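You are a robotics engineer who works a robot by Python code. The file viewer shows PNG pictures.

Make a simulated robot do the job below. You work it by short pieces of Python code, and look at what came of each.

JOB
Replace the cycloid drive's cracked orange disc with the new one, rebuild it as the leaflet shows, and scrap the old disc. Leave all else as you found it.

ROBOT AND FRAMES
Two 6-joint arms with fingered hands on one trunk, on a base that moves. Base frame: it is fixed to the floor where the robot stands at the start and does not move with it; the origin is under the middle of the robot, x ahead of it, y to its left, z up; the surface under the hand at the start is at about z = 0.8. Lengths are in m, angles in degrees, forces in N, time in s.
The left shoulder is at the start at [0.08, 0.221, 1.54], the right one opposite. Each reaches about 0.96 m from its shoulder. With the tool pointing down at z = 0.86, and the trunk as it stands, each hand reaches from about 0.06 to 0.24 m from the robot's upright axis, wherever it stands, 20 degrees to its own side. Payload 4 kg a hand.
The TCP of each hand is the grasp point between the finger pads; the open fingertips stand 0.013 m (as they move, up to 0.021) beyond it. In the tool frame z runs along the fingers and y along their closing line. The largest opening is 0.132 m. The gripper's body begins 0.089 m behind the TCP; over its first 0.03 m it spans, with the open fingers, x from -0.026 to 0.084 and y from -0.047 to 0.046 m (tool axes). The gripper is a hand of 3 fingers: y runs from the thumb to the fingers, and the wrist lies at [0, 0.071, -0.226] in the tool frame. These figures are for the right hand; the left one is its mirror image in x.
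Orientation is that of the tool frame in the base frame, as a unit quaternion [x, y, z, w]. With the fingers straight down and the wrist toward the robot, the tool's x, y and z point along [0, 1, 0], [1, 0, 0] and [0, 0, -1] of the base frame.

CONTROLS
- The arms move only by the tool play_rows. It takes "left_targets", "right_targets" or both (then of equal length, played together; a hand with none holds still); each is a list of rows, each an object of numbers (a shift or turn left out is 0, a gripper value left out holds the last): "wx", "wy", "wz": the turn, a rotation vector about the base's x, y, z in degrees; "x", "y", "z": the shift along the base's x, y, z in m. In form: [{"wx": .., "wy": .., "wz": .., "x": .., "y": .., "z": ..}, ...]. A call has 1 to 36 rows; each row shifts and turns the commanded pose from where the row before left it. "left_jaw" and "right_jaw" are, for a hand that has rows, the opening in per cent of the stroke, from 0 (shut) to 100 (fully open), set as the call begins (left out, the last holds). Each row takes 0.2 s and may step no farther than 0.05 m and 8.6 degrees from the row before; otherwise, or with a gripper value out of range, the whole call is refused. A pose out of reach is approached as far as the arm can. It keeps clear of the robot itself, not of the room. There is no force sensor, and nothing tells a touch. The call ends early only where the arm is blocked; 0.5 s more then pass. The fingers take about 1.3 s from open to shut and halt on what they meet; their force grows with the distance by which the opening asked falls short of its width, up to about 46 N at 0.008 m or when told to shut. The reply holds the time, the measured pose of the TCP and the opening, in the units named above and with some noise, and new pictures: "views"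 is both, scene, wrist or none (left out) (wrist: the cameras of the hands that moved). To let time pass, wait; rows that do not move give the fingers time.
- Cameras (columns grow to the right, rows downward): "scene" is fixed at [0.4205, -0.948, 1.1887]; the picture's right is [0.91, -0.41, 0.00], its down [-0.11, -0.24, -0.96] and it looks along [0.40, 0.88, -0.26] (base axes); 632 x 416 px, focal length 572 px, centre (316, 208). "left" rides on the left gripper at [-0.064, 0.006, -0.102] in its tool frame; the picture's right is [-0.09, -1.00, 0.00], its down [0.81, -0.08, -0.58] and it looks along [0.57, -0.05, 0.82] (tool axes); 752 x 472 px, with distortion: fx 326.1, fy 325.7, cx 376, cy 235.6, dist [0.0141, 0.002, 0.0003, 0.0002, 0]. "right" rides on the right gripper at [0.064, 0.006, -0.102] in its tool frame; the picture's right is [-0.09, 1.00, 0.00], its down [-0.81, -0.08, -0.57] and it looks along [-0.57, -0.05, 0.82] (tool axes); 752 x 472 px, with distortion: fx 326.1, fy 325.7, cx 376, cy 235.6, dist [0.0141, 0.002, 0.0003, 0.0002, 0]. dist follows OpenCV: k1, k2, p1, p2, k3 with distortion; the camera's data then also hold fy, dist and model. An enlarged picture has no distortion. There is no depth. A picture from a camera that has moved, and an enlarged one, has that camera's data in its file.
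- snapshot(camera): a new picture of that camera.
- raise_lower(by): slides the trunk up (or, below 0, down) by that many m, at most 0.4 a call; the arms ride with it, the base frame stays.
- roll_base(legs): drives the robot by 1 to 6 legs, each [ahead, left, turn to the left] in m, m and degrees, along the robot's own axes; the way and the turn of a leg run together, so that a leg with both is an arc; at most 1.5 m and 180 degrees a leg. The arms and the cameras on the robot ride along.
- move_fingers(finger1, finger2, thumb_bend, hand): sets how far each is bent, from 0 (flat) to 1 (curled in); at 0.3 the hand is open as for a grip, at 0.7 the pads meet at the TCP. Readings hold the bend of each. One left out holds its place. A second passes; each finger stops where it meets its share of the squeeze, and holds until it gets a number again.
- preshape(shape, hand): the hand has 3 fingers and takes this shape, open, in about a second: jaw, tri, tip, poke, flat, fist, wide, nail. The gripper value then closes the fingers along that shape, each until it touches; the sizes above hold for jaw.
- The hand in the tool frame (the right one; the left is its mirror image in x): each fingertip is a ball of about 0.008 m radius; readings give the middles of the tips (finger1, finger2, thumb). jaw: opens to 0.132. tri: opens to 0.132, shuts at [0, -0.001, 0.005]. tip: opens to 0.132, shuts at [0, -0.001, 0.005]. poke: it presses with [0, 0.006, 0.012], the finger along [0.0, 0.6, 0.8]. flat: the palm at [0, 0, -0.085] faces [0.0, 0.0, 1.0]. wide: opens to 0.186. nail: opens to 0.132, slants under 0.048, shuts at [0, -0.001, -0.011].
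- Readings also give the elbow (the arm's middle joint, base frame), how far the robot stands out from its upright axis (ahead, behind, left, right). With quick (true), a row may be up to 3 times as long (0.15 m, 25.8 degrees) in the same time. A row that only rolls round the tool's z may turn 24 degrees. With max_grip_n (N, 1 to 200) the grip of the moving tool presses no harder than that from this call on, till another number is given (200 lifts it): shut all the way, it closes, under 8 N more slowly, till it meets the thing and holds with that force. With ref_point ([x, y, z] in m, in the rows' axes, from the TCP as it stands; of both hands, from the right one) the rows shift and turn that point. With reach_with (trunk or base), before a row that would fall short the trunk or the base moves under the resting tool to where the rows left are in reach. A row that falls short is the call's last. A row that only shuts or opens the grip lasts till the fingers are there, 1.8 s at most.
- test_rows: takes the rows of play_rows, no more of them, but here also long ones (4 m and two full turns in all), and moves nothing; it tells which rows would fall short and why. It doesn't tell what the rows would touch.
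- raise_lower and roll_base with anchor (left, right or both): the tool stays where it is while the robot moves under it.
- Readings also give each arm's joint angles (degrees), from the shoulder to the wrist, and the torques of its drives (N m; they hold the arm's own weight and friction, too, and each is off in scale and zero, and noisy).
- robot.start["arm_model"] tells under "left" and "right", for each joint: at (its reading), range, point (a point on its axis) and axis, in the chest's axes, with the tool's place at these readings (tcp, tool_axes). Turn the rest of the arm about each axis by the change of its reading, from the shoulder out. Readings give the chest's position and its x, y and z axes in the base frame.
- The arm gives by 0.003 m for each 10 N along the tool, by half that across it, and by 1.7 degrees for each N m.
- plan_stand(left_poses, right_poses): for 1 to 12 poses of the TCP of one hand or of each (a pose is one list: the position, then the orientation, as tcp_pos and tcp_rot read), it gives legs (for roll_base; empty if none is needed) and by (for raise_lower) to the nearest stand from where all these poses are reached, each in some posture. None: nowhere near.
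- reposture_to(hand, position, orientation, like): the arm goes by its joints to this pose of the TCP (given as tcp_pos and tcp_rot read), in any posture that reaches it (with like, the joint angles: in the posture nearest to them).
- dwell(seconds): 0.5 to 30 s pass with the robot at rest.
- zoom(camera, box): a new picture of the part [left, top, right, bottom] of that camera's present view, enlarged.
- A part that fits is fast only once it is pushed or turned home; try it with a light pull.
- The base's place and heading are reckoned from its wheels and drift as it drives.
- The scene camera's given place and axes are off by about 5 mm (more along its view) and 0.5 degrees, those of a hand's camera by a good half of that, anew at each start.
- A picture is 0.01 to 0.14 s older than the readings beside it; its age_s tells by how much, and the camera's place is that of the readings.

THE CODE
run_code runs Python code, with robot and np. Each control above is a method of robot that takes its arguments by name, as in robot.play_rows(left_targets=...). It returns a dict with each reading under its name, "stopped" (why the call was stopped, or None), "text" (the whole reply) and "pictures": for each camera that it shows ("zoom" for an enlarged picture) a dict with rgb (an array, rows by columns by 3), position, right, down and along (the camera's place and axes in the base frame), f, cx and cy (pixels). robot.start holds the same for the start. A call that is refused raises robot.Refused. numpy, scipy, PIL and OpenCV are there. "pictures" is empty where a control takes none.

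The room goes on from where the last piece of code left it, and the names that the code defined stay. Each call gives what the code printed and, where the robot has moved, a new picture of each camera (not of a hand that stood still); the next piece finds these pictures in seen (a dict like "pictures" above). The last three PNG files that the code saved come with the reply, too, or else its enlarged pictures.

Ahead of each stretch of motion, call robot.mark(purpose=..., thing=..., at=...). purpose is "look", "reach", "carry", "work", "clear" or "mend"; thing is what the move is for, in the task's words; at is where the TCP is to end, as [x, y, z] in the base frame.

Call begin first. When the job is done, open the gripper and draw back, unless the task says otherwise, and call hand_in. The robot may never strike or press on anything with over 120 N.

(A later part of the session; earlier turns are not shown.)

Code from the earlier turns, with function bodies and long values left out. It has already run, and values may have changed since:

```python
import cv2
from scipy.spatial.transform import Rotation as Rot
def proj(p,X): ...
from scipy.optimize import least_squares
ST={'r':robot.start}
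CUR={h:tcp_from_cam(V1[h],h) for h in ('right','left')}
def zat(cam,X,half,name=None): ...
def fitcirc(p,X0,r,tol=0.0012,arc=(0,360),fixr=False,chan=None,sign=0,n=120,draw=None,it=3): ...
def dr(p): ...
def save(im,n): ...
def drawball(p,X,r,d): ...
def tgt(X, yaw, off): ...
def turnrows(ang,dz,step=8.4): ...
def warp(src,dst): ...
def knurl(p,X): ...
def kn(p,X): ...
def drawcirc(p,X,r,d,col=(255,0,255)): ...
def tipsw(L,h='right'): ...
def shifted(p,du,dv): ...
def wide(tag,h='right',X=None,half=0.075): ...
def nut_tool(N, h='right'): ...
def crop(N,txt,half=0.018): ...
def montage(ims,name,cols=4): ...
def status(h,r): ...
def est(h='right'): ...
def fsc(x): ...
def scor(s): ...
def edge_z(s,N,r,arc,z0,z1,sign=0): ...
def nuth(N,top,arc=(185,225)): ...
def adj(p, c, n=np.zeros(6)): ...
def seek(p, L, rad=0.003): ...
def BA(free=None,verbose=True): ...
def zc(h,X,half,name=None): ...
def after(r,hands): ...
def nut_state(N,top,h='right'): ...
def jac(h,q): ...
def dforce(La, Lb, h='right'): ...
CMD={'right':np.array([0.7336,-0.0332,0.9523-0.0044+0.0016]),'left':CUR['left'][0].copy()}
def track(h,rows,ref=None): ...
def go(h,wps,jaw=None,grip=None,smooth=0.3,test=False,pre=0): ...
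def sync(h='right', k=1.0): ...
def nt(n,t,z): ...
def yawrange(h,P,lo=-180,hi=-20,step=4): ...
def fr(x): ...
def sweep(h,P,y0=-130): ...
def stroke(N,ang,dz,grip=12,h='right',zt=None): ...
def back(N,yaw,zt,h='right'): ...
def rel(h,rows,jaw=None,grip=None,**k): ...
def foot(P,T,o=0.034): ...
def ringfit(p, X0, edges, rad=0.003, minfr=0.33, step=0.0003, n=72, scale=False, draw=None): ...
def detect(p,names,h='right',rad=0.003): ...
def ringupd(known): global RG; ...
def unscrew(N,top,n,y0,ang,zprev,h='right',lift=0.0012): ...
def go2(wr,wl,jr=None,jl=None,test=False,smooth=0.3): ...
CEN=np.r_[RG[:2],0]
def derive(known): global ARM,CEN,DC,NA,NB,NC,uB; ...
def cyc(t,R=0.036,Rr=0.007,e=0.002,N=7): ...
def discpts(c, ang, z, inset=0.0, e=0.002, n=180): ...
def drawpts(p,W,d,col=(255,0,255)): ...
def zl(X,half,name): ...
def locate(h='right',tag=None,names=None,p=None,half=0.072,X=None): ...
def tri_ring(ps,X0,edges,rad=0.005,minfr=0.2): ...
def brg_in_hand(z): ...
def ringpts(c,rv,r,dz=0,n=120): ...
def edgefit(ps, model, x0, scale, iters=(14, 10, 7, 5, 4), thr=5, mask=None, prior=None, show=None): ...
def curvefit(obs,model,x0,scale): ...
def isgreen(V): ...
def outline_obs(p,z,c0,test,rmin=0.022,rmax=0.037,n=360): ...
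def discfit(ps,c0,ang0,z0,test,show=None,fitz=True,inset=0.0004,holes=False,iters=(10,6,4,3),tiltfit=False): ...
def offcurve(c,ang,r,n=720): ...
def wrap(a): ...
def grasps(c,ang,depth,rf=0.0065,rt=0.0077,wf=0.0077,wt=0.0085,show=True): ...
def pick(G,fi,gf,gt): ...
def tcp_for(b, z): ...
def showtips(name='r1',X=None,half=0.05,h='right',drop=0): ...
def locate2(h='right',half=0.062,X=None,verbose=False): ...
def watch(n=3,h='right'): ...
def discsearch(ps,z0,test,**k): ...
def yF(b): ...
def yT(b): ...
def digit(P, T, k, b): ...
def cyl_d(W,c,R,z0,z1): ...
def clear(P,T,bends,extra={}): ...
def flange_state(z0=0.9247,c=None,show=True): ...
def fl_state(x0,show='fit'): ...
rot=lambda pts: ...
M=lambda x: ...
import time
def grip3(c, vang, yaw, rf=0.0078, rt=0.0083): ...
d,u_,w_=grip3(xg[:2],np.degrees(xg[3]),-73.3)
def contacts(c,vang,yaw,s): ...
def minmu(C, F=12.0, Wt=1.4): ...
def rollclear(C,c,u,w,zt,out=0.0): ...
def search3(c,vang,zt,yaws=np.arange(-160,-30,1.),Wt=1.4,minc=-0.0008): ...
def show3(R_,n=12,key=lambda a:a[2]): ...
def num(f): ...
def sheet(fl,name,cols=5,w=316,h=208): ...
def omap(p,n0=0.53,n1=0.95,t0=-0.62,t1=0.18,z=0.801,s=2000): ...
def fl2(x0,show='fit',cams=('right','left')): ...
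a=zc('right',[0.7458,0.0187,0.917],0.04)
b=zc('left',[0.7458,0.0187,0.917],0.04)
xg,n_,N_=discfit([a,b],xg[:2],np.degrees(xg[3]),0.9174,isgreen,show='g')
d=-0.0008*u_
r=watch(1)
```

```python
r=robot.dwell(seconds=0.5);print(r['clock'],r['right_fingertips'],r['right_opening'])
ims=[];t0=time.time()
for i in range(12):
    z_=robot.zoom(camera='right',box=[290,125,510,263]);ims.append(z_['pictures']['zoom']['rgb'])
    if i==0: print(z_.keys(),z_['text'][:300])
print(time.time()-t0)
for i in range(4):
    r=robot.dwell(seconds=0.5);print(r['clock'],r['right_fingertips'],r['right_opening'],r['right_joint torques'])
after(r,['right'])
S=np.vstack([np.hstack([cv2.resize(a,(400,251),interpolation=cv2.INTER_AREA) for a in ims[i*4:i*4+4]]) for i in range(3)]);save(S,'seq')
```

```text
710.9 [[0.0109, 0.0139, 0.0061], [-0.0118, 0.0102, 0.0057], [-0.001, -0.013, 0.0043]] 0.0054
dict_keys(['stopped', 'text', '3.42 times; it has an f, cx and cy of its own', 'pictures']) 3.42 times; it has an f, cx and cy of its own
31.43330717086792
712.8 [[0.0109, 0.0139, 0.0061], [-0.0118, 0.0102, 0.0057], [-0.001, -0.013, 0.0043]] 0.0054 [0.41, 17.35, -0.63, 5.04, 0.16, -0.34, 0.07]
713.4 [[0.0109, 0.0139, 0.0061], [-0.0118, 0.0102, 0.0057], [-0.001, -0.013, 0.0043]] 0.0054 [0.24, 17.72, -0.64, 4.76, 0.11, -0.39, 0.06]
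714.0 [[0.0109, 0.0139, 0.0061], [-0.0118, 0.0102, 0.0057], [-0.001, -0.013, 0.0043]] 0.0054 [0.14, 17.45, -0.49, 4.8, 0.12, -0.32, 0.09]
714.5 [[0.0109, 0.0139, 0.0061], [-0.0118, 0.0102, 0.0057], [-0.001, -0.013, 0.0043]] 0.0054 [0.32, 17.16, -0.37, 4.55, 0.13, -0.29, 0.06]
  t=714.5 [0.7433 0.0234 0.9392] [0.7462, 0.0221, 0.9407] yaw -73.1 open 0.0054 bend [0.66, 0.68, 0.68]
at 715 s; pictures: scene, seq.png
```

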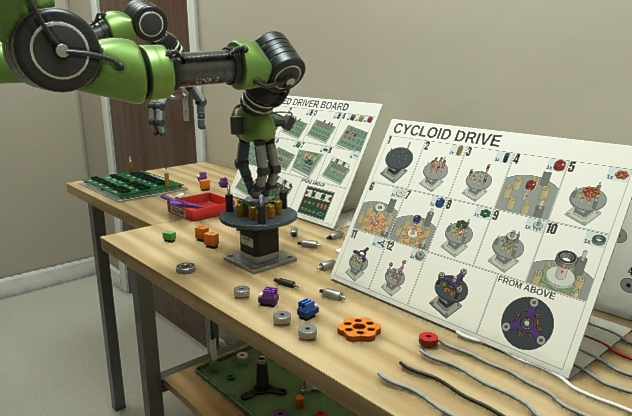

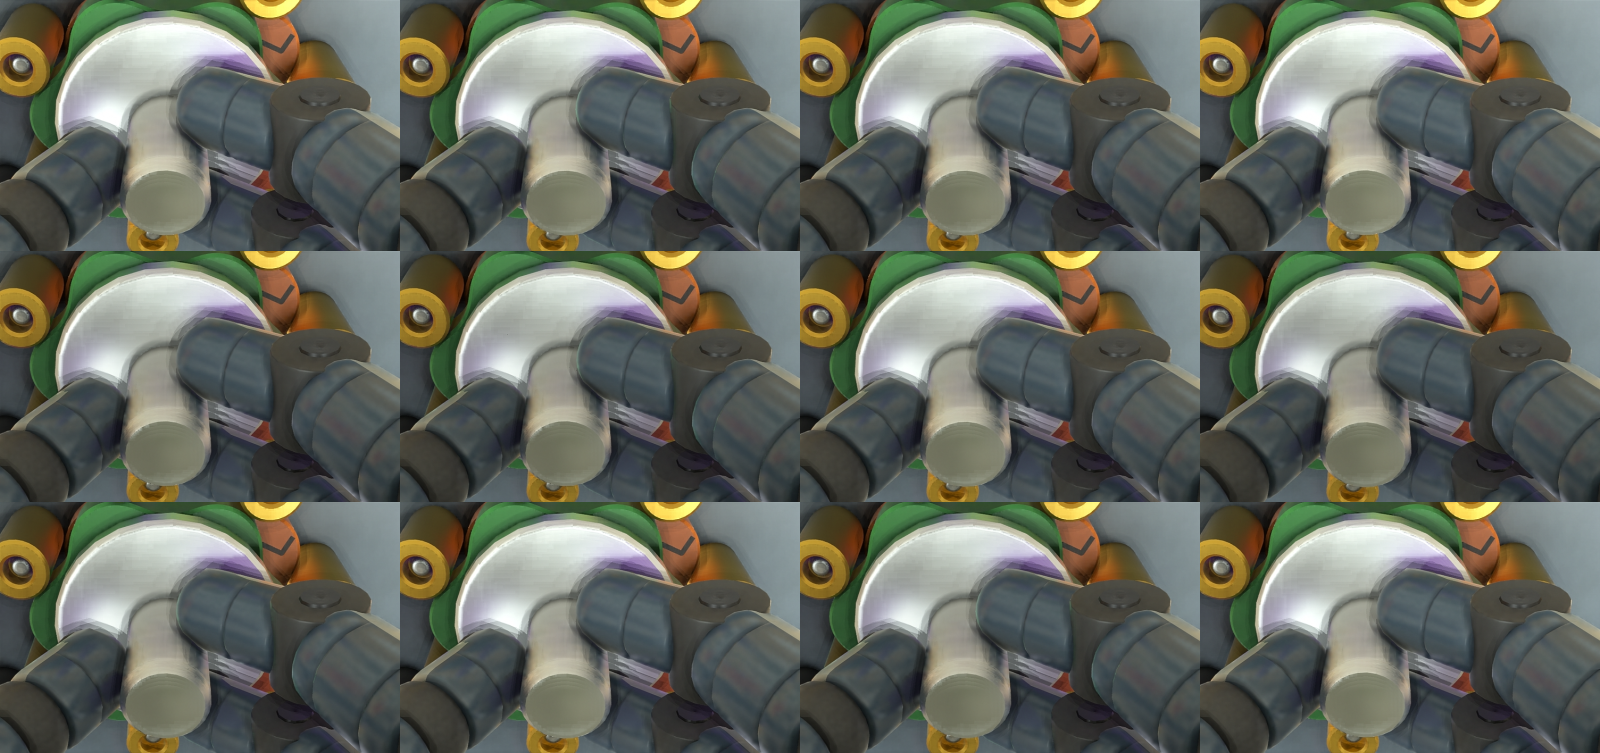

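```python
pR=locate2('right');print(ST['loc'],CUR['right'][0],CMD['right'])
xf=fl2(np.array([0.7455,0.0195,0.9247,0,0]))
a=zc('right',[0.7458,0.0187,0.917],0.04);b=zc('left',[0.7458,0.0187,0.917],0.04)
xg=discsearch([a,b],0.9174,isgreen)
xg,n_,N_=discfit([a,b],xg[:2],np.degrees(xg[3]),0.9174,isgreen,show='g',tiltfit=True)
print(xg,np.degrees(xg[3]),n_,N_, 'ecc',np.degrees(np.arctan2(*(xg[:2]-CEN[:2])[::-1])),np.linalg.norm(xg[:2]-CEN[:2]))
zat('scene',[0.7458,0.0187,0.925],0.03,'s1')
```

```text
('r0 r1 r2 r4 p0 p1 p2', [0.7, 1.0, 1.0]) [0.7445 0.0228 0.939 ] [0.7436 0.0228 0.9388]
flange [ 0.7458  0.0203  0.9247 -0.0166  0.0194] 141 251 in tool [0.0006 0.0028 0.0143]
[ 0.7443  0.0208  0.9166  0.1715 -0.0004] 9.8 105 172
[ 0.744   0.0212  0.9166  0.1643 -0.    ] 9.4 100 183
[ 0.7467  0.016   0.9176 -0.1097  0.0002] -6.3 65 122
[ 0.7442  0.021   0.9171  0.174  -0.0003 -0.0206 -0.0014] 9.971489826692967 115 177 ecc 126.69841685178713 0.0027531563668341556
at 725 s; pictures: fit.png, g.png, s1.png
```

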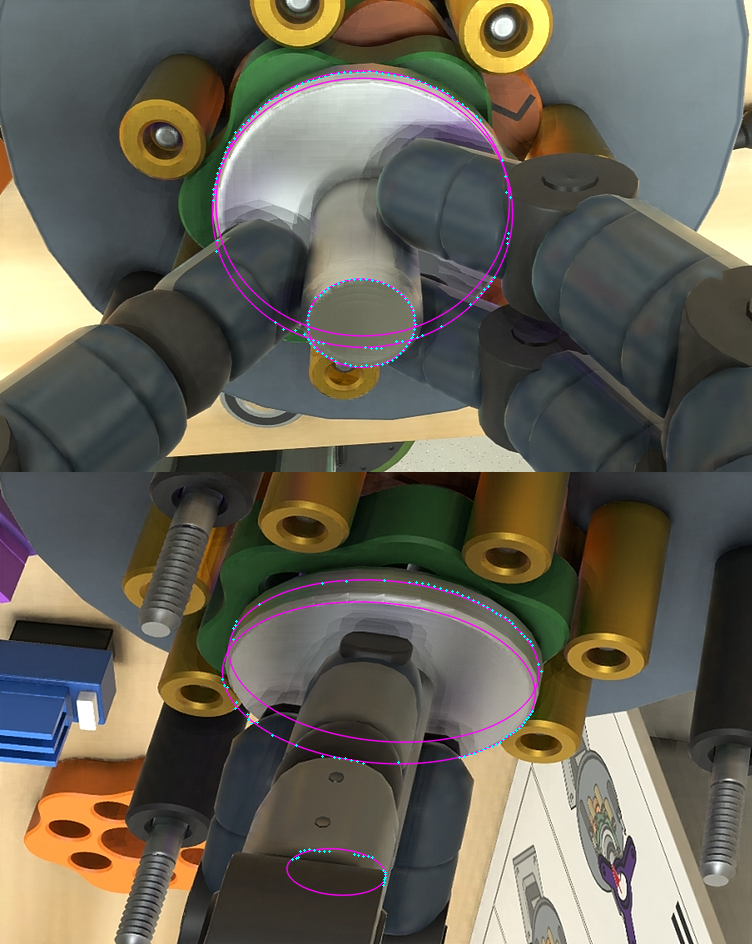

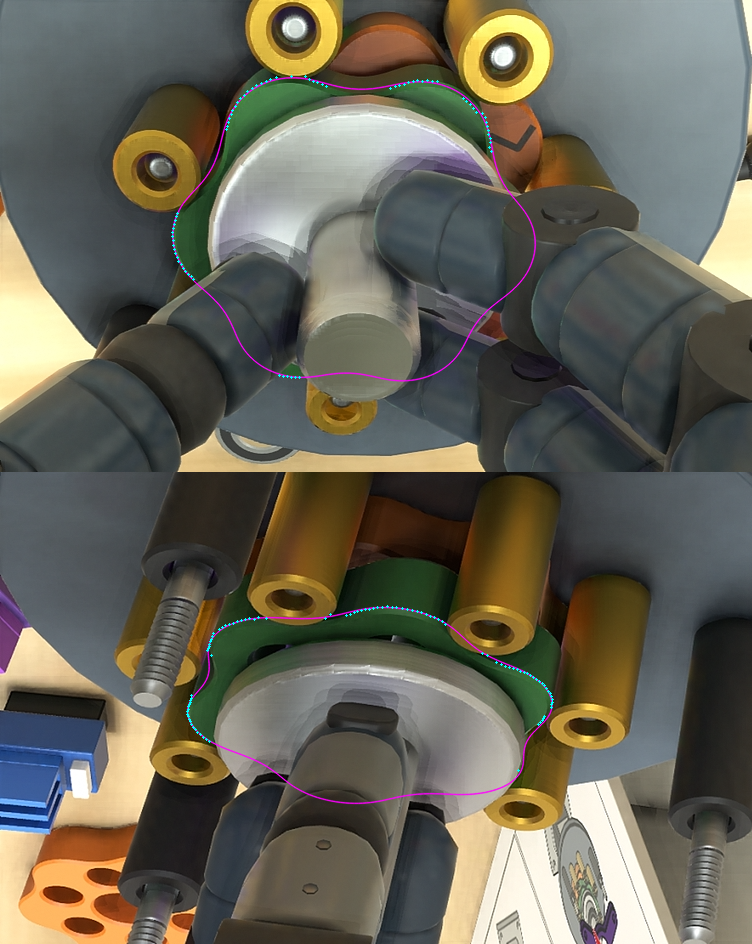

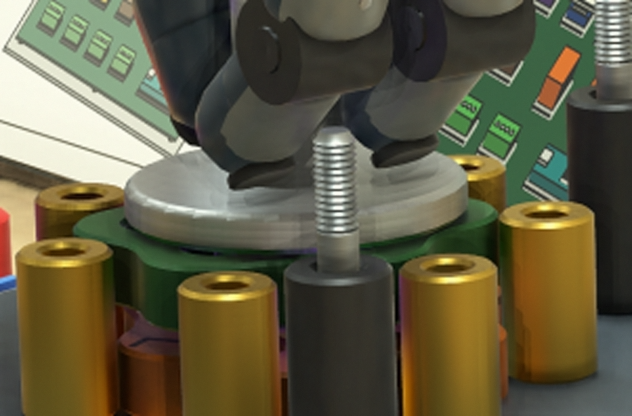

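```python
robot.mark(purpose='carry',thing='output flange',at=[0.745,0.0213,0.972])
rows=[{'x':0.0001,'y':-0.0015,'z':0.002},{'z':0.016},{'z':0.015}]
r=rel('right',rows)
print(r['right_fingertips'],r['right_joint torques'])
im0=r['pictures']['right']['rgb']
zat('scene',[0.7458,0.0187,0.94],0.04,'s1');zl([0.7458,0.0187,0.935],0.045,'l1')
save(im0,'r1')
```

```text
t=726.0 [0.7453 0.0236 0.9716] [0.7457, 0.0219, 0.973] yaw -73.2 open 0.0044 bend [0.68, 0.68, 0.69]
[[0.011, 0.0113, 0.0046], [-0.0118, 0.0102, 0.0057], [-0.0004, -0.0123, 0.0038]] [0.48, 19.4, -0.5, 5.2, 0.23, -0.33, 0.03]
at 726 s; pictures: scene, right, s1.png, l1.png, r1.png
```

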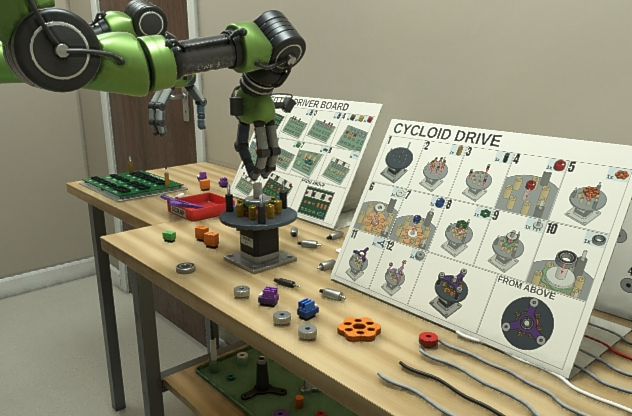

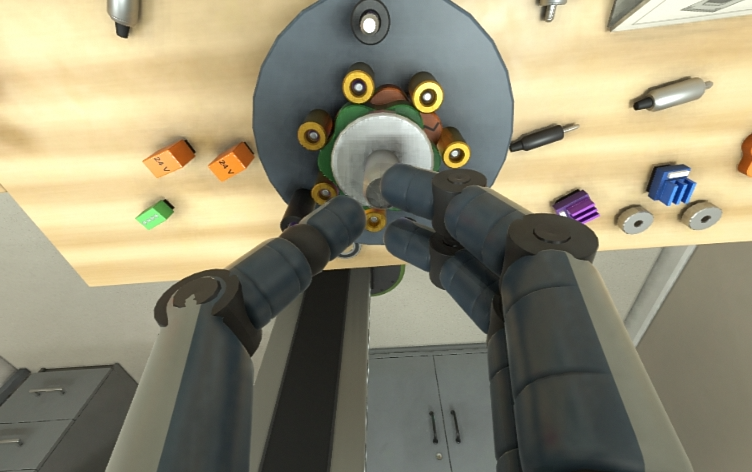

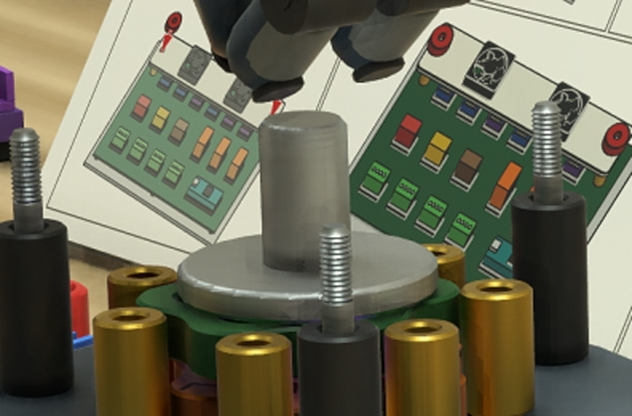

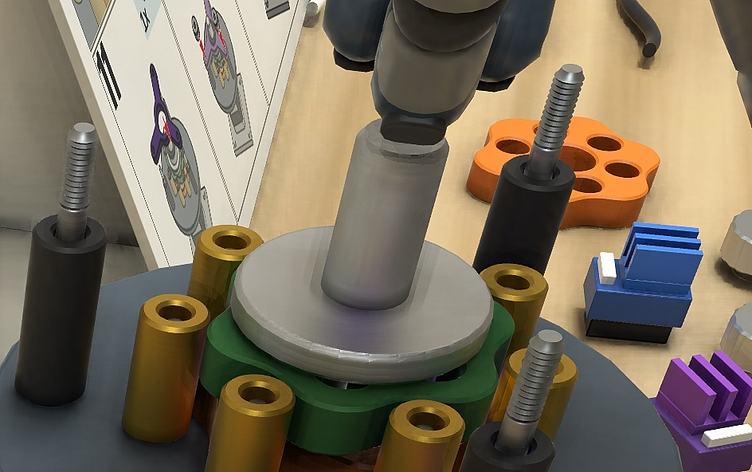

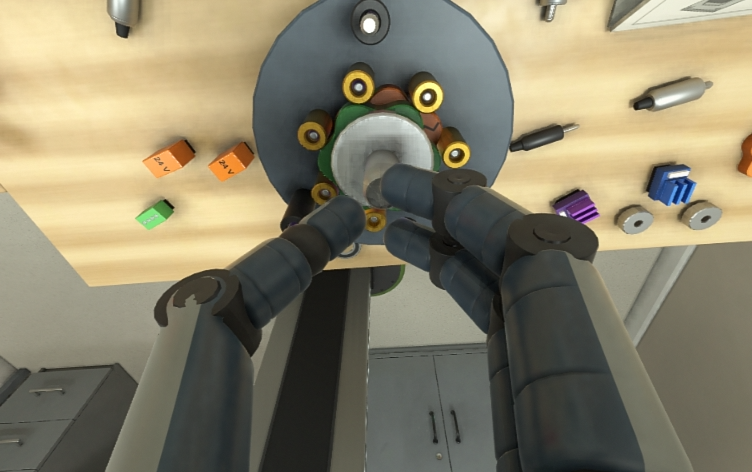

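```python
pR=locate2('right');off=CUR['right'][0]-CMD['right'];print(off)
xf=fl2(np.array([0.7458,0.0187,0.9247,0,0]))
Pt=CEN[:2]-0.0046*u_
robot.mark(purpose='mend',thing='output flange',at=[Pt[0],Pt[1],0.9395])
r=go('right',[(np.r_[Pt-off[:2],0.9398],None,0.04)],jaw=0.018,grip=20,pre=1)
r=robot.move_fingers(finger1=0.70,finger2=0.70,thumb_bend=0.71,hand='right');after(r,['right'])
print(r['right_fingertips'],r['right_joint torques'])
r=watch(2)
a=zat('right',[0.7458,0.0187,0.93],0.035,'r1');zl([0.7458,0.0187,0.93],0.04,'l1');zat('scene',[0.7458,0.0187,0.925],0.035,'s1');
```

```text
[ 0.0014  0.0015 -0.0005]
flange [ 0.7456  0.0191  0.9236 -0.0179 -0.0191] 155 290 in tool [-0.0002  0.0036  0.0477]
  t=728.2 [0.745  0.0211 0.939 ] [0.7456, 0.0205, 0.94] yaw -73.1 open 0.0164 bend [0.65, 0.64, 0.65]
  t=729.2 [0.7452 0.0234 0.9407] [0.7457, 0.0217, 0.9411] yaw -73.2 open 0.0065 bend [0.7, 0.69, 0.69]
[[0.0125, 0.0078, 0.0049], [-0.0119, 0.0081, 0.0046], [0.0001, -0.0096, 0.0042]] [1.28, 17.03, -0.81, 4.71, -0.47, -0.52, 0.14]
729.9 [0.7455, 0.0215, 0.941] [0.7, 0.7, 0.69] [[0.0122, 0.009, 0.0052], [-0.0118, 0.0078, 0.0056], [0.0001, -0.0096, 0.0042]] [1.08, 18.13, -0.69, 5.0, -0.27, -0.1, -0.09]
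730.5 [0.7457, 0.0218, 0.9408] [0.69, 0.7, 0.7] [[0.0122, 0.009, 0.0052], [-0.012, 0.0093, 0.0048], [0.0001, -0.0096, 0.0042]] [1.45, 18.83, -0.6, 5.03, 0.12, -0.26, 0.01]
  t=730.5 [0.7447 0.0222 0.9394] [0.7457, 0.0218, 0.9408] yaw -73.1 open 0.0067 bend [0.69, 0.7, 0.7]
at 732 s; pictures: scene, right, r1.png, l1.png, s1.png
```

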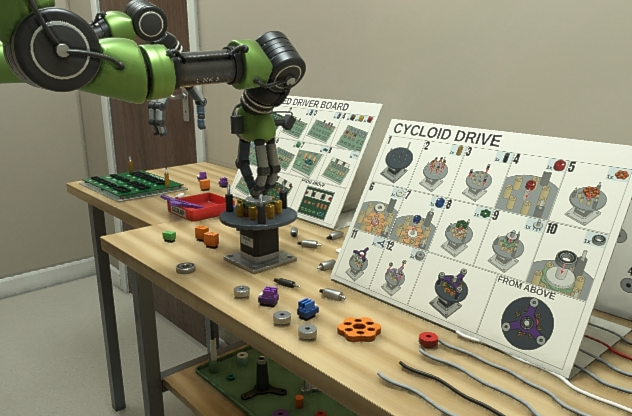

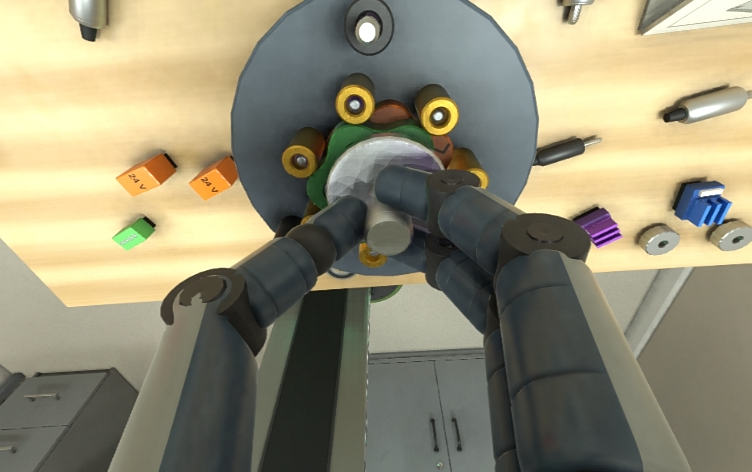

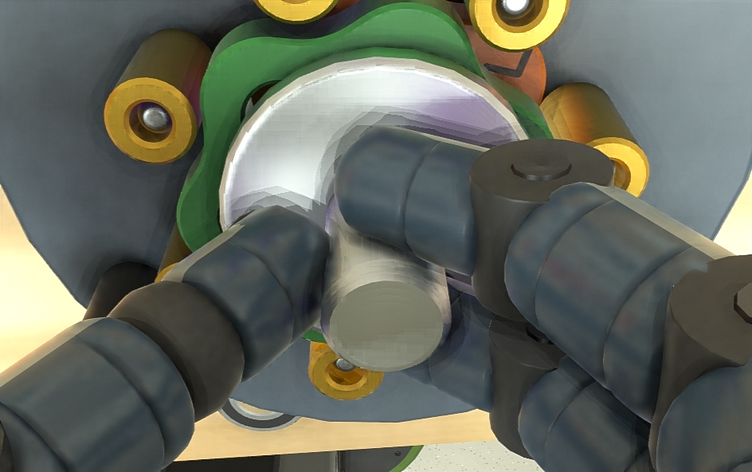

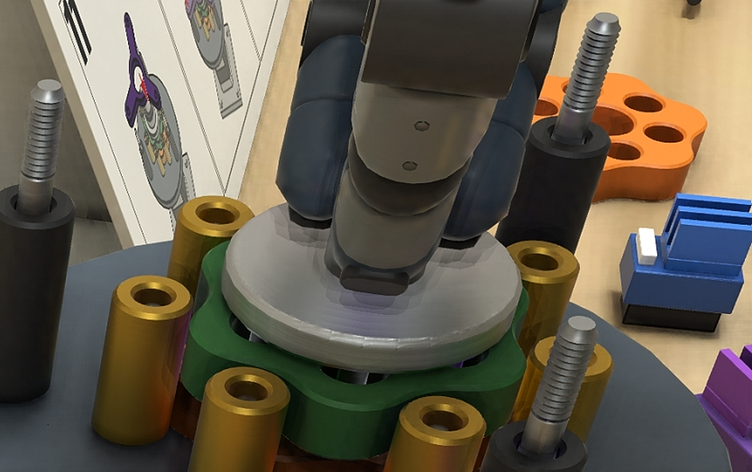

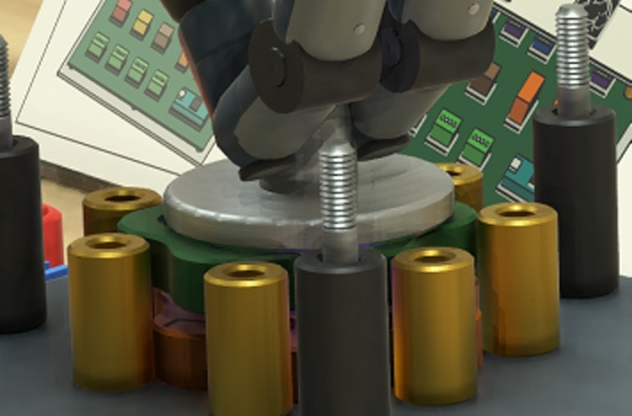

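```python
robot.mark(purpose='carry',thing='output flange',at=[0.7445,0.0245,0.965])
d=-0.0018*u_
rows=[{'x':d[0],'y':d[1],'z':0.001},{'z':0.013},{'z':0.002}]
r=rel('right',rows,views='both')
print(r['right_fingertips'],r['right_joint torques'])
im0=r['pictures']['right']['rgb'];sc0=r['pictures']['scene']['rgb']
zat('scene',[0.7458,0.0187,0.935],0.04,'s1');zl([0.7458,0.0187,0.935],0.045,'l1')
save(np.vstack([cv2.resize(im0[100:300,270:490],(660,600),interpolation=cv2.INTER_CUBIC),cv2.resize(sc0[160:230,215:303],(660,525),interpolation=cv2.INTER_CUBIC)]),'r1')
```

```text
t=733.1 [0.7433 0.023  0.9562] [0.7452, 0.0231, 0.9556] yaw -73.1 open 0.0042 bend [0.69, 0.71, 0.72]
[[0.0122, 0.009, 0.0052], [-0.0126, 0.0069, 0.0039], [-0.0003, -0.006, 0.0035]] [0.23, 19.85, -0.38, 5.53, 0.24, -0.27, 0.02]
at 733 s; pictures: scene, right, s1.png, l1.png, r1.png
```

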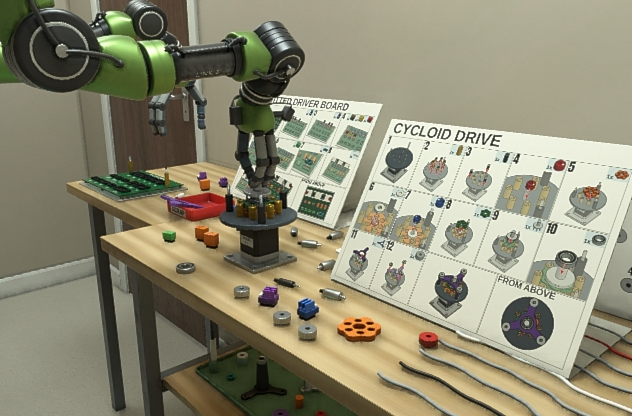

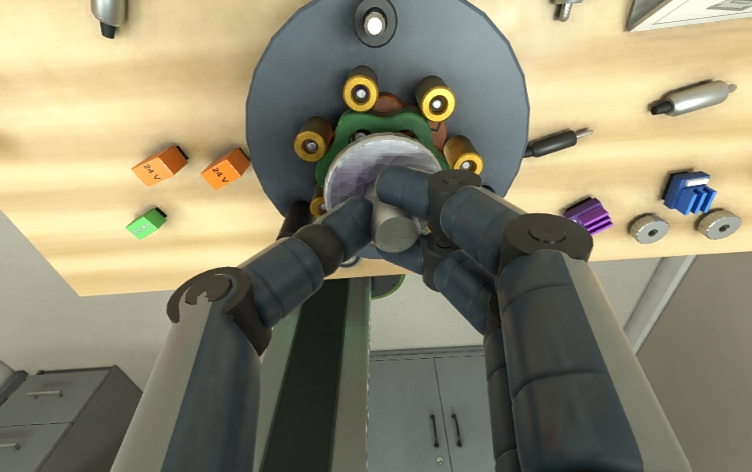

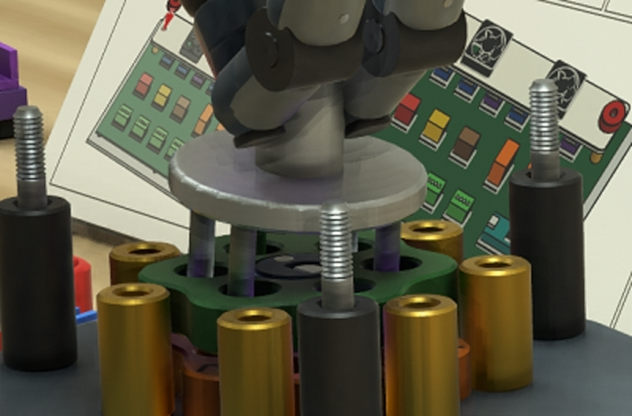

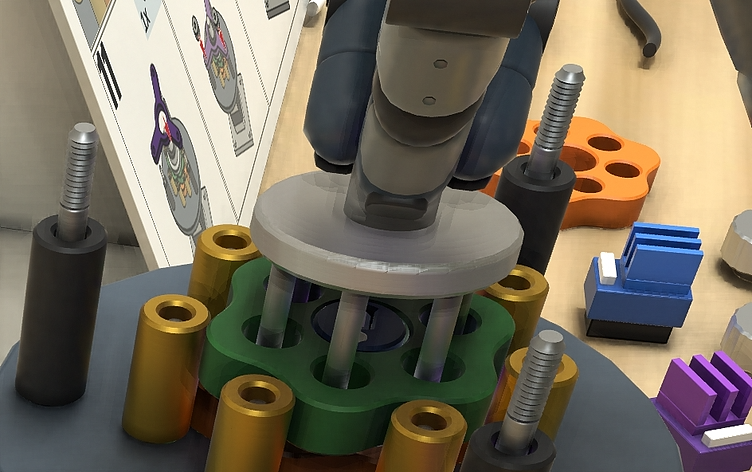

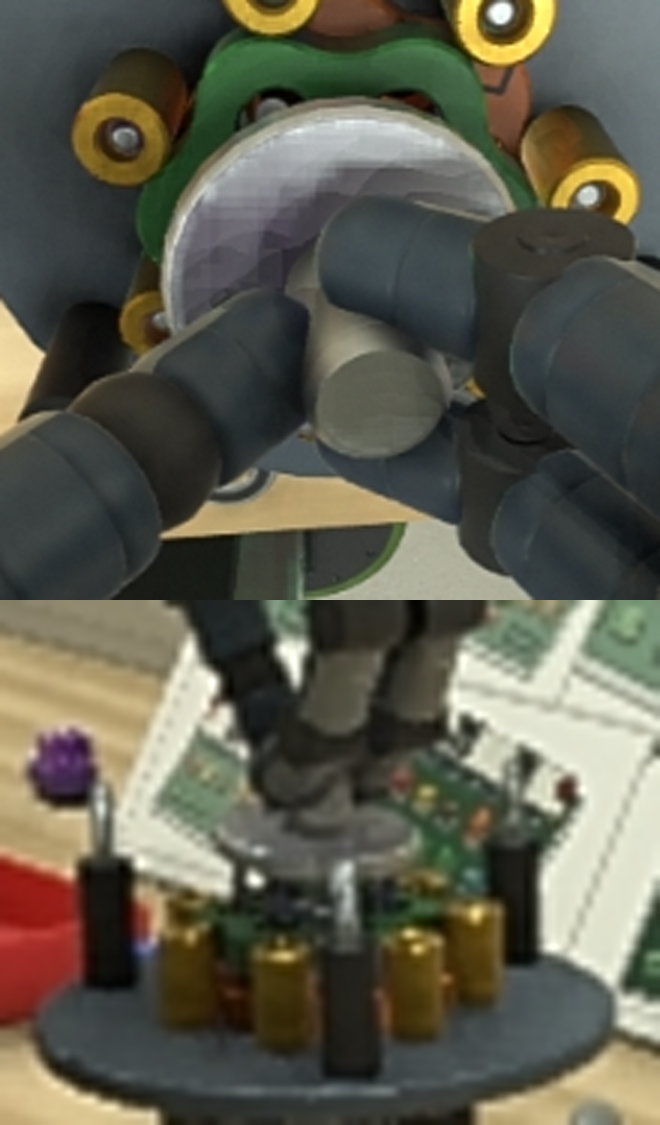

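```python
r=rel('right',[{'z':0.012},{'z':0.003}],views='wrist')
print(r['right_fingertips'],r['right_joint torques'])
im0=r['pictures']['right']['rgb']
r=robot.dwell(seconds=0.5);print(r['clock'],r['right_fingertips']);after(r,['right'])
im1=ST['right_pic']['rgb']
zat('scene',[0.7458,0.0187,0.94],0.04,'s1');zl([0.7458,0.0187,0.94],0.045,'l1')
save(np.hstack([cv2.resize(i_[100:300,270:490],(660,600),interpolation=cv2.INTER_CUBIC) for i_ in (im0,im1)]),'r1')
```

```text
t=734.2 [0.7447 0.0224 0.9707] [0.7453, 0.0207, 0.9709] yaw -73.1 open 0.0064 bend [0.69, 0.7, 0.7]
[[0.0122, 0.009, 0.0052], [-0.0124, 0.0069, 0.0053], [0.0003, -0.0089, 0.0033]] [0.53, 18.62, -0.43, 5.26, 0.2, -0.34, 0.01]
734.7 [[0.0121, 0.0113, 0.0059], [-0.0122, 0.0046, 0.0042], [-0.0006, -0.0084, 0.0042]]
  t=734.7 [0.745  0.0226 0.9715] [0.7463, 0.0229, 0.972] yaw -73.2 open 0.0073 bend [0.68, 0.72, 0.7]
at 735 s; pictures: scene, right, s1.png, l1.png, r1.png
```

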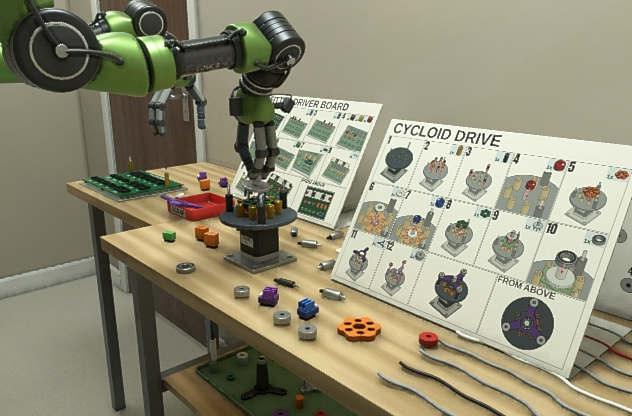

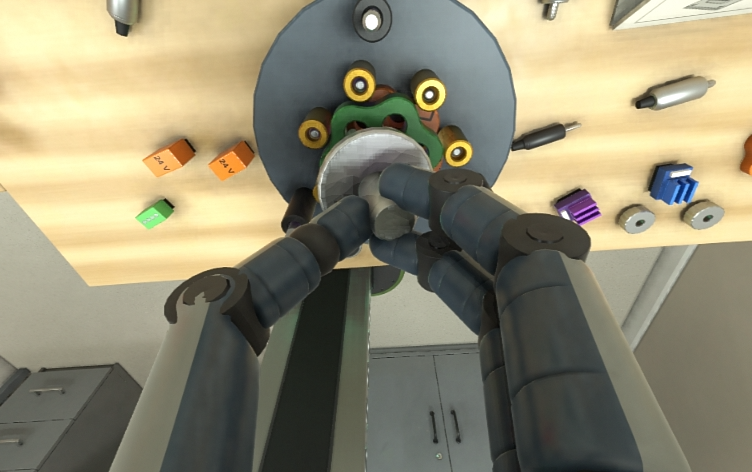

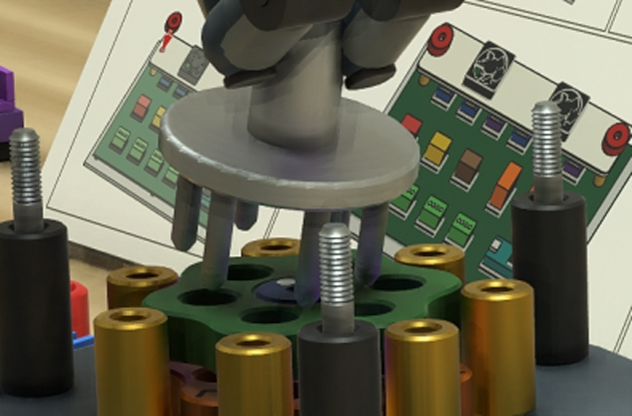

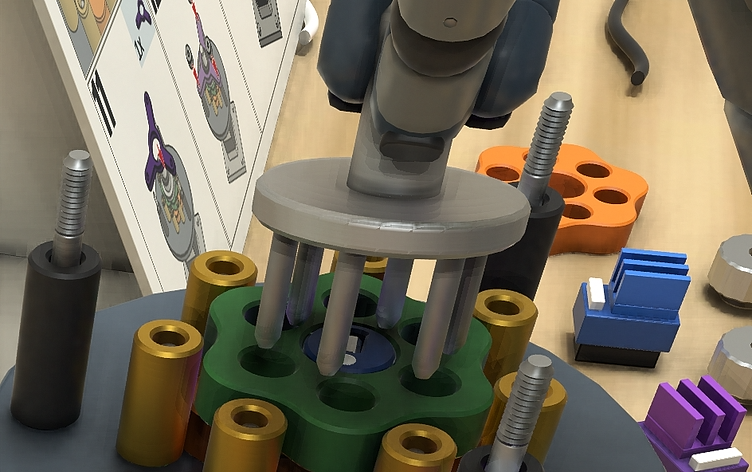

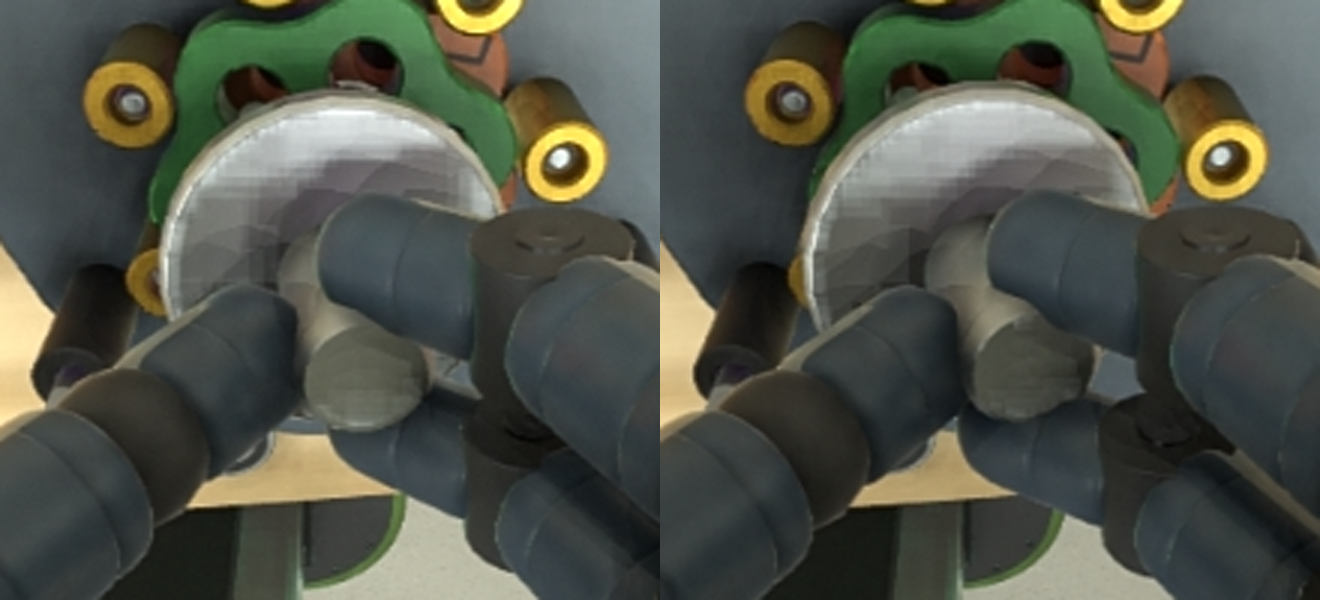

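```python
pR=locate2('right');print(ST['loc'],CUR['right'][0],CMD['right'])
pL=locate2('left')
ps=[zc(c,[0.745,0.02,0.94],0.04) for c in ('right','left')]
M=lambda x:[ringpts(x[:3],x[3:],0.0247,dz=-0.0007,n=160),ringpts(x[:3],x[3:],0.0247,dz=-0.0046,n=160),ringpts(x[:3],x[3:],0.0073,dz=0.0278,n=60)]
def mask(ip,ic,C,V,j):
    cam=ps[ip]['position'];c=C.mean(0);near=((C-c)[:,:2]@(cam-c)[:2])/np.linalg.norm((C-c)[0])/np.linalg.norm((cam-c)[:2])
    return near<-0.05 if ic==0 else (near>0.05 if ic==1 else np.full(len(C),ip==0))
res=[]
for dy in (0,0.002,0.004):
  for z in (0.949,0.952):
    for rx in (0.1,0.18):
        res.append(edgefit(ps,M,np.array([0.745,0.0187+dy,z,rx,0.03]),[.001]*3+[.03]*2,thr=3,iters=(14,10,7,5,4,3),mask=mask))
res.sort(key=lambda a:-a[1]);print(res[:3])
xf,_,_=edgefit(ps,M,res[0][0],[.001]*3+[.03]*2,thr=3,iters=(4,3),mask=mask)
Rf=Rot.from_rotvec([xf[3],xf[4],0]).as_matrix()
ims=[]
for p in ps:
    im=np.clip(p['rgb']*1.2,0,255).astype(np.uint8)
    for C_ in M(xf): drawpts(p,C_,im)
    ims.append(im)
save(np.vstack(ims),'fit');PSF=ps
a=zc('right',[0.7458,0.0187,0.917],0.04);b=zc('left',[0.7458,0.0187,0.917],0.04)
xg=discsearch([a,b],0.9174,isgreen)
print(xg,np.degrees(xg[3]))
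```

```text
('r0 r1 r2 r6 p0 p1 p2 p6', [1.2, 1.2, 1.2]) [0.744  0.0232 0.9709] [0.7426 0.0233 0.9708]
[(array([0.7449, 0.0221, 0.9491, 0.1558, 0.0882]), 163, 275), (array([0.7449, 0.0221, 0.9491, 0.1556, 0.088 ]), 161, 275), (array([0.7449, 0.0221, 0.9491, 0.1555, 0.0882]), 160, 276)]
[ 0.7456  0.0209  0.9181  0.3697 -0.0001] 21.2 136 238
[ 0.7454  0.0209  0.9181  0.3649 -0.    ] 20.9 131 260
[ 0.7454  0.0209  0.9181  0.3654 -0.    ] 20.9 130 260
[ 0.7456  0.0209  0.9181  0.3697 -0.0001] 21.182528787944033
at 735 s; pictures: fit.png
```

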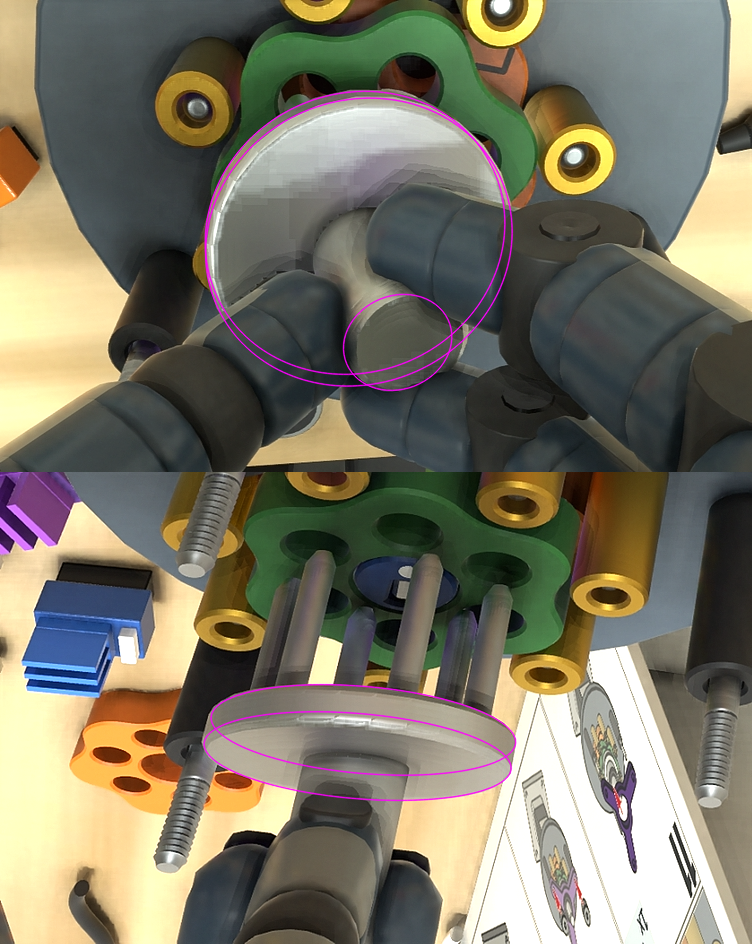

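```python
uvp=np.array([(323,79),(433,82),(503,114),(293,107),(365,136),(465,140)],float)
def pins(x,ph,L,R=None):
    R=Rot.from_rotvec([x[3],x[4],0]).as_matrix() if R is None else R;a=ph+np.arange(6)*np.pi/3
    return x[:3]+np.c_[0.018*np.cos(a),0.018*np.sin(a),np.full(6,-L)]@R.T
def f_(q):
    uv=proj(PSF[1],pins(xf,q[0],q[1]));return np.concatenate([uv[np.argmin(np.linalg.norm(uv-p_,axis=1))]-p_ for p_ in uvp])
so=min([least_squares(f_,[np.radians(a),0.028],x_scale=[.03,.001]) for a in range(0,60,10)],key=lambda s:s.cost)
print(np.degrees(so.x[0])%60,so.x[1],np.round(so.fun,1))
PH0,PL=so.x;PT=pins(xf,PH0,PL);print(PT,PT.mean(0))
print('holes at',(np.degrees(xg[3])+30)%60,'green centre',xg[:3])
```

```text
30.88561803534421 0.02817932330129467 [ 2.9 -2.2 -0.2 -3.1 -1.7 -1.5  1.   1.4 -0.4  4.1  0.3  2.1]
[[0.7579 0.0357 0.9215]
 [0.7423 0.0443 0.9242]
 [0.7268 0.035  0.9241]
 [0.727  0.0173 0.9213]
 [0.7426 0.0087 0.9186]
 [0.7581 0.018  0.9187]] [0.7424 0.0265 0.9214]
holes at 51.18252878794404 green centre [0.7456 0.0209 0.9181]
at 735 s; pictures: none, as the robot has not moved
```

```python
robot.mark(purpose='mend',thing='output flange',at=[0.7435,0.0245,0.966])
C=PT.mean(0);ref_=(C-CUR['right'][0]).tolist()
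sh=xg[:2]-C[:2]+0.0010*u_
rv=np.degrees((Rot.from_euler('z',-10,degrees=True)*Rot.from_rotvec(-np.array([xf[3],xf[4],0])*1.05)).as_rotvec())
print(sh,rv)
h_=dict(wx=rv[0]/2,wy=rv[1]/2,wz=rv[2]/2,x=sh[0]/2,y=sh[1]/2)
r=rel('right',[dict(h_,z=0.0012),dict(h_,z=-0.001),{'z':-0.006}],ref_point=[float(a) for a in ref_])
print(r['right_fingertips'],r['right_joint torques'])
a=zat('right',[0.7458,0.0187,0.935],0.04,'r1');zat('scene',[0.7458,0.0187,0.94],0.04,'s1');zl([0.7458,0.0187,0.935],0.04,'l1');
```

```text
[ 0.0034 -0.0066] [-9.7795 -4.4466 -9.9707]
  t=735.9 [0.7447 0.0267 0.9643] [0.7455, 0.0247, 0.9654] yaw -83.4 open 0.0002 bend [0.74, 0.6, 0.71]
[[0.0121, 0.0009, 0.0023], [-0.0119, 0.0222, 0.0088], [-0.0006, -0.0084, 0.0042]] [-0.61, 17.31, -0.31, 5.24, 0.01, 0.05, 0.04]
at 736 s; pictures: scene, right, r1.png, s1.png, l1.png
```

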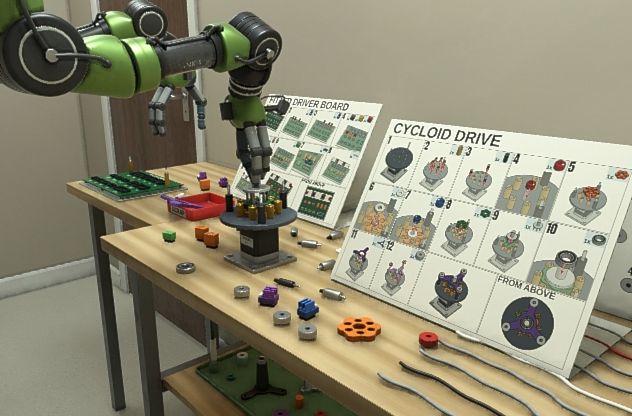

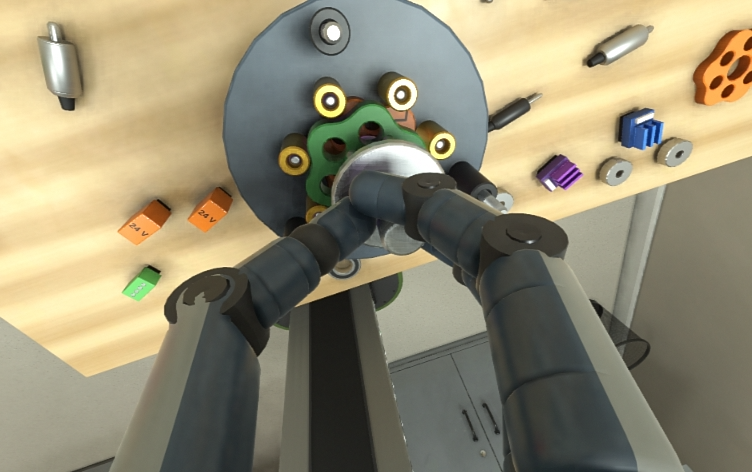

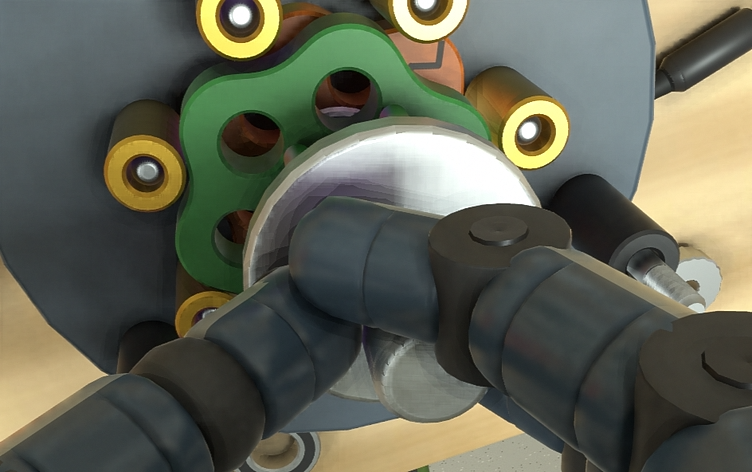

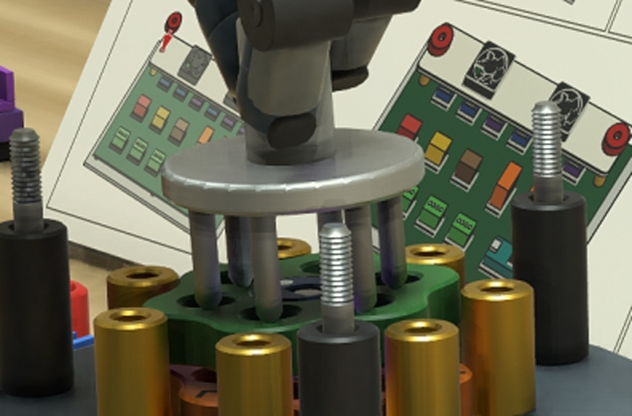

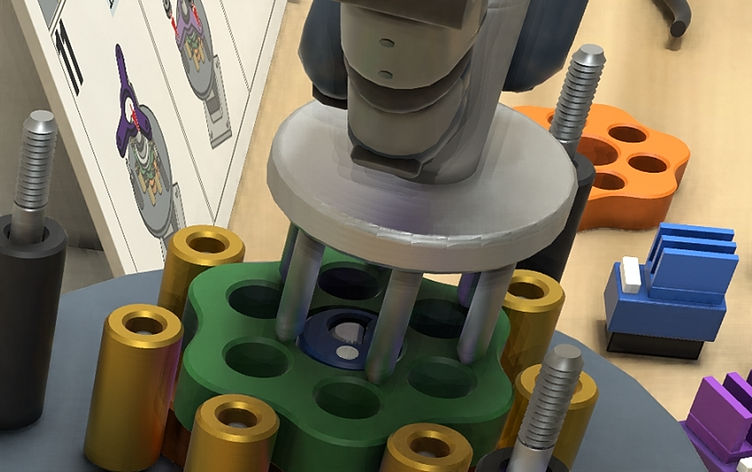

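```python
def flfit(x0s,show='fit',cams=('right','left'),half=0.04,topcams=(0,)):
    ps=[zc(c,np.array(x0s[0][:3])+[0,0,-0.008],half) for c in cams]
    M=lambda x:[ringpts(x[:3],x[3:],0.0247,dz=-0.0007,n=160),ringpts(x[:3],x[3:],0.0247,dz=-0.0046,n=160),ringpts(x[:3],x[3:],0.0073,dz=0.0278,n=60)]
    def mask(ip,ic,C,V,j):
        cam=ps[ip]['position'];c=C.mean(0);near=((C-c)[:,:2]@(cam-c)[:2])/np.linalg.norm((C-c)[0])/np.linalg.norm((cam-c)[:2])
        return near<-0.05 if ic==0 else (near>0.05 if ic==1 else np.full(len(C),ip in topcams))
    res=[edgefit(ps,M,np.array(x0,float),[.001]*3+[.03]*2,thr=3,iters=(14,10,7,5,4,3),mask=mask) for x0 in x0s]
    res.sort(key=lambda a:-a[1]);print(res[:2])
    x=res[0][0];ims=[]
    for p in ps:
        im=np.clip(p['rgb']*1.2,0,255).astype(np.uint8)
        for C_ in M(x): drawpts(p,C_,im)
        ims.append(im)
    save(np.vstack(ims),show);return x,ps
pR=locate2('right');print(ST['loc'],CUR['right'][0],CMD['right'])
xf,PSF=flfit([[x,y,0.9455,rx,ry] for x in (0.739,0.742) for y in (0.011,0.015) for rx,ry in ((0,0),(0,-0.1),(-0.05,-0.05))])
a=zc('right',[0.7458,0.0187,0.917],0.04);b=zc('left',[0.7458,0.0187,0.917],0.04)
xg=discsearch([a,b],0.9174,isgreen)
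```

```text
('r0 r1 r2 r6 sA p0 p1 p2 p3 p4 p6', [1.9, 12.6, 14.1]) [0.7444 0.0253 0.9645] [0.7424 0.0253 0.9648]
[(array([ 0.7427,  0.015 ,  0.9467, -0.0538, -0.0521]), 138, 244), (array([ 0.7425,  0.0145,  0.9464, -0.0491, -0.0429]), 136, 252)]
[0.7456 0.0219 0.9175 0.3776 0.0001] 21.6 132 226
[0.7459 0.0217 0.9175 0.4041 0.0001] 23.2 125 203
[ 0.745   0.0214  0.9171  0.3413 -0.0001] 19.6 114 222
at 736 s; pictures: fit.png
```

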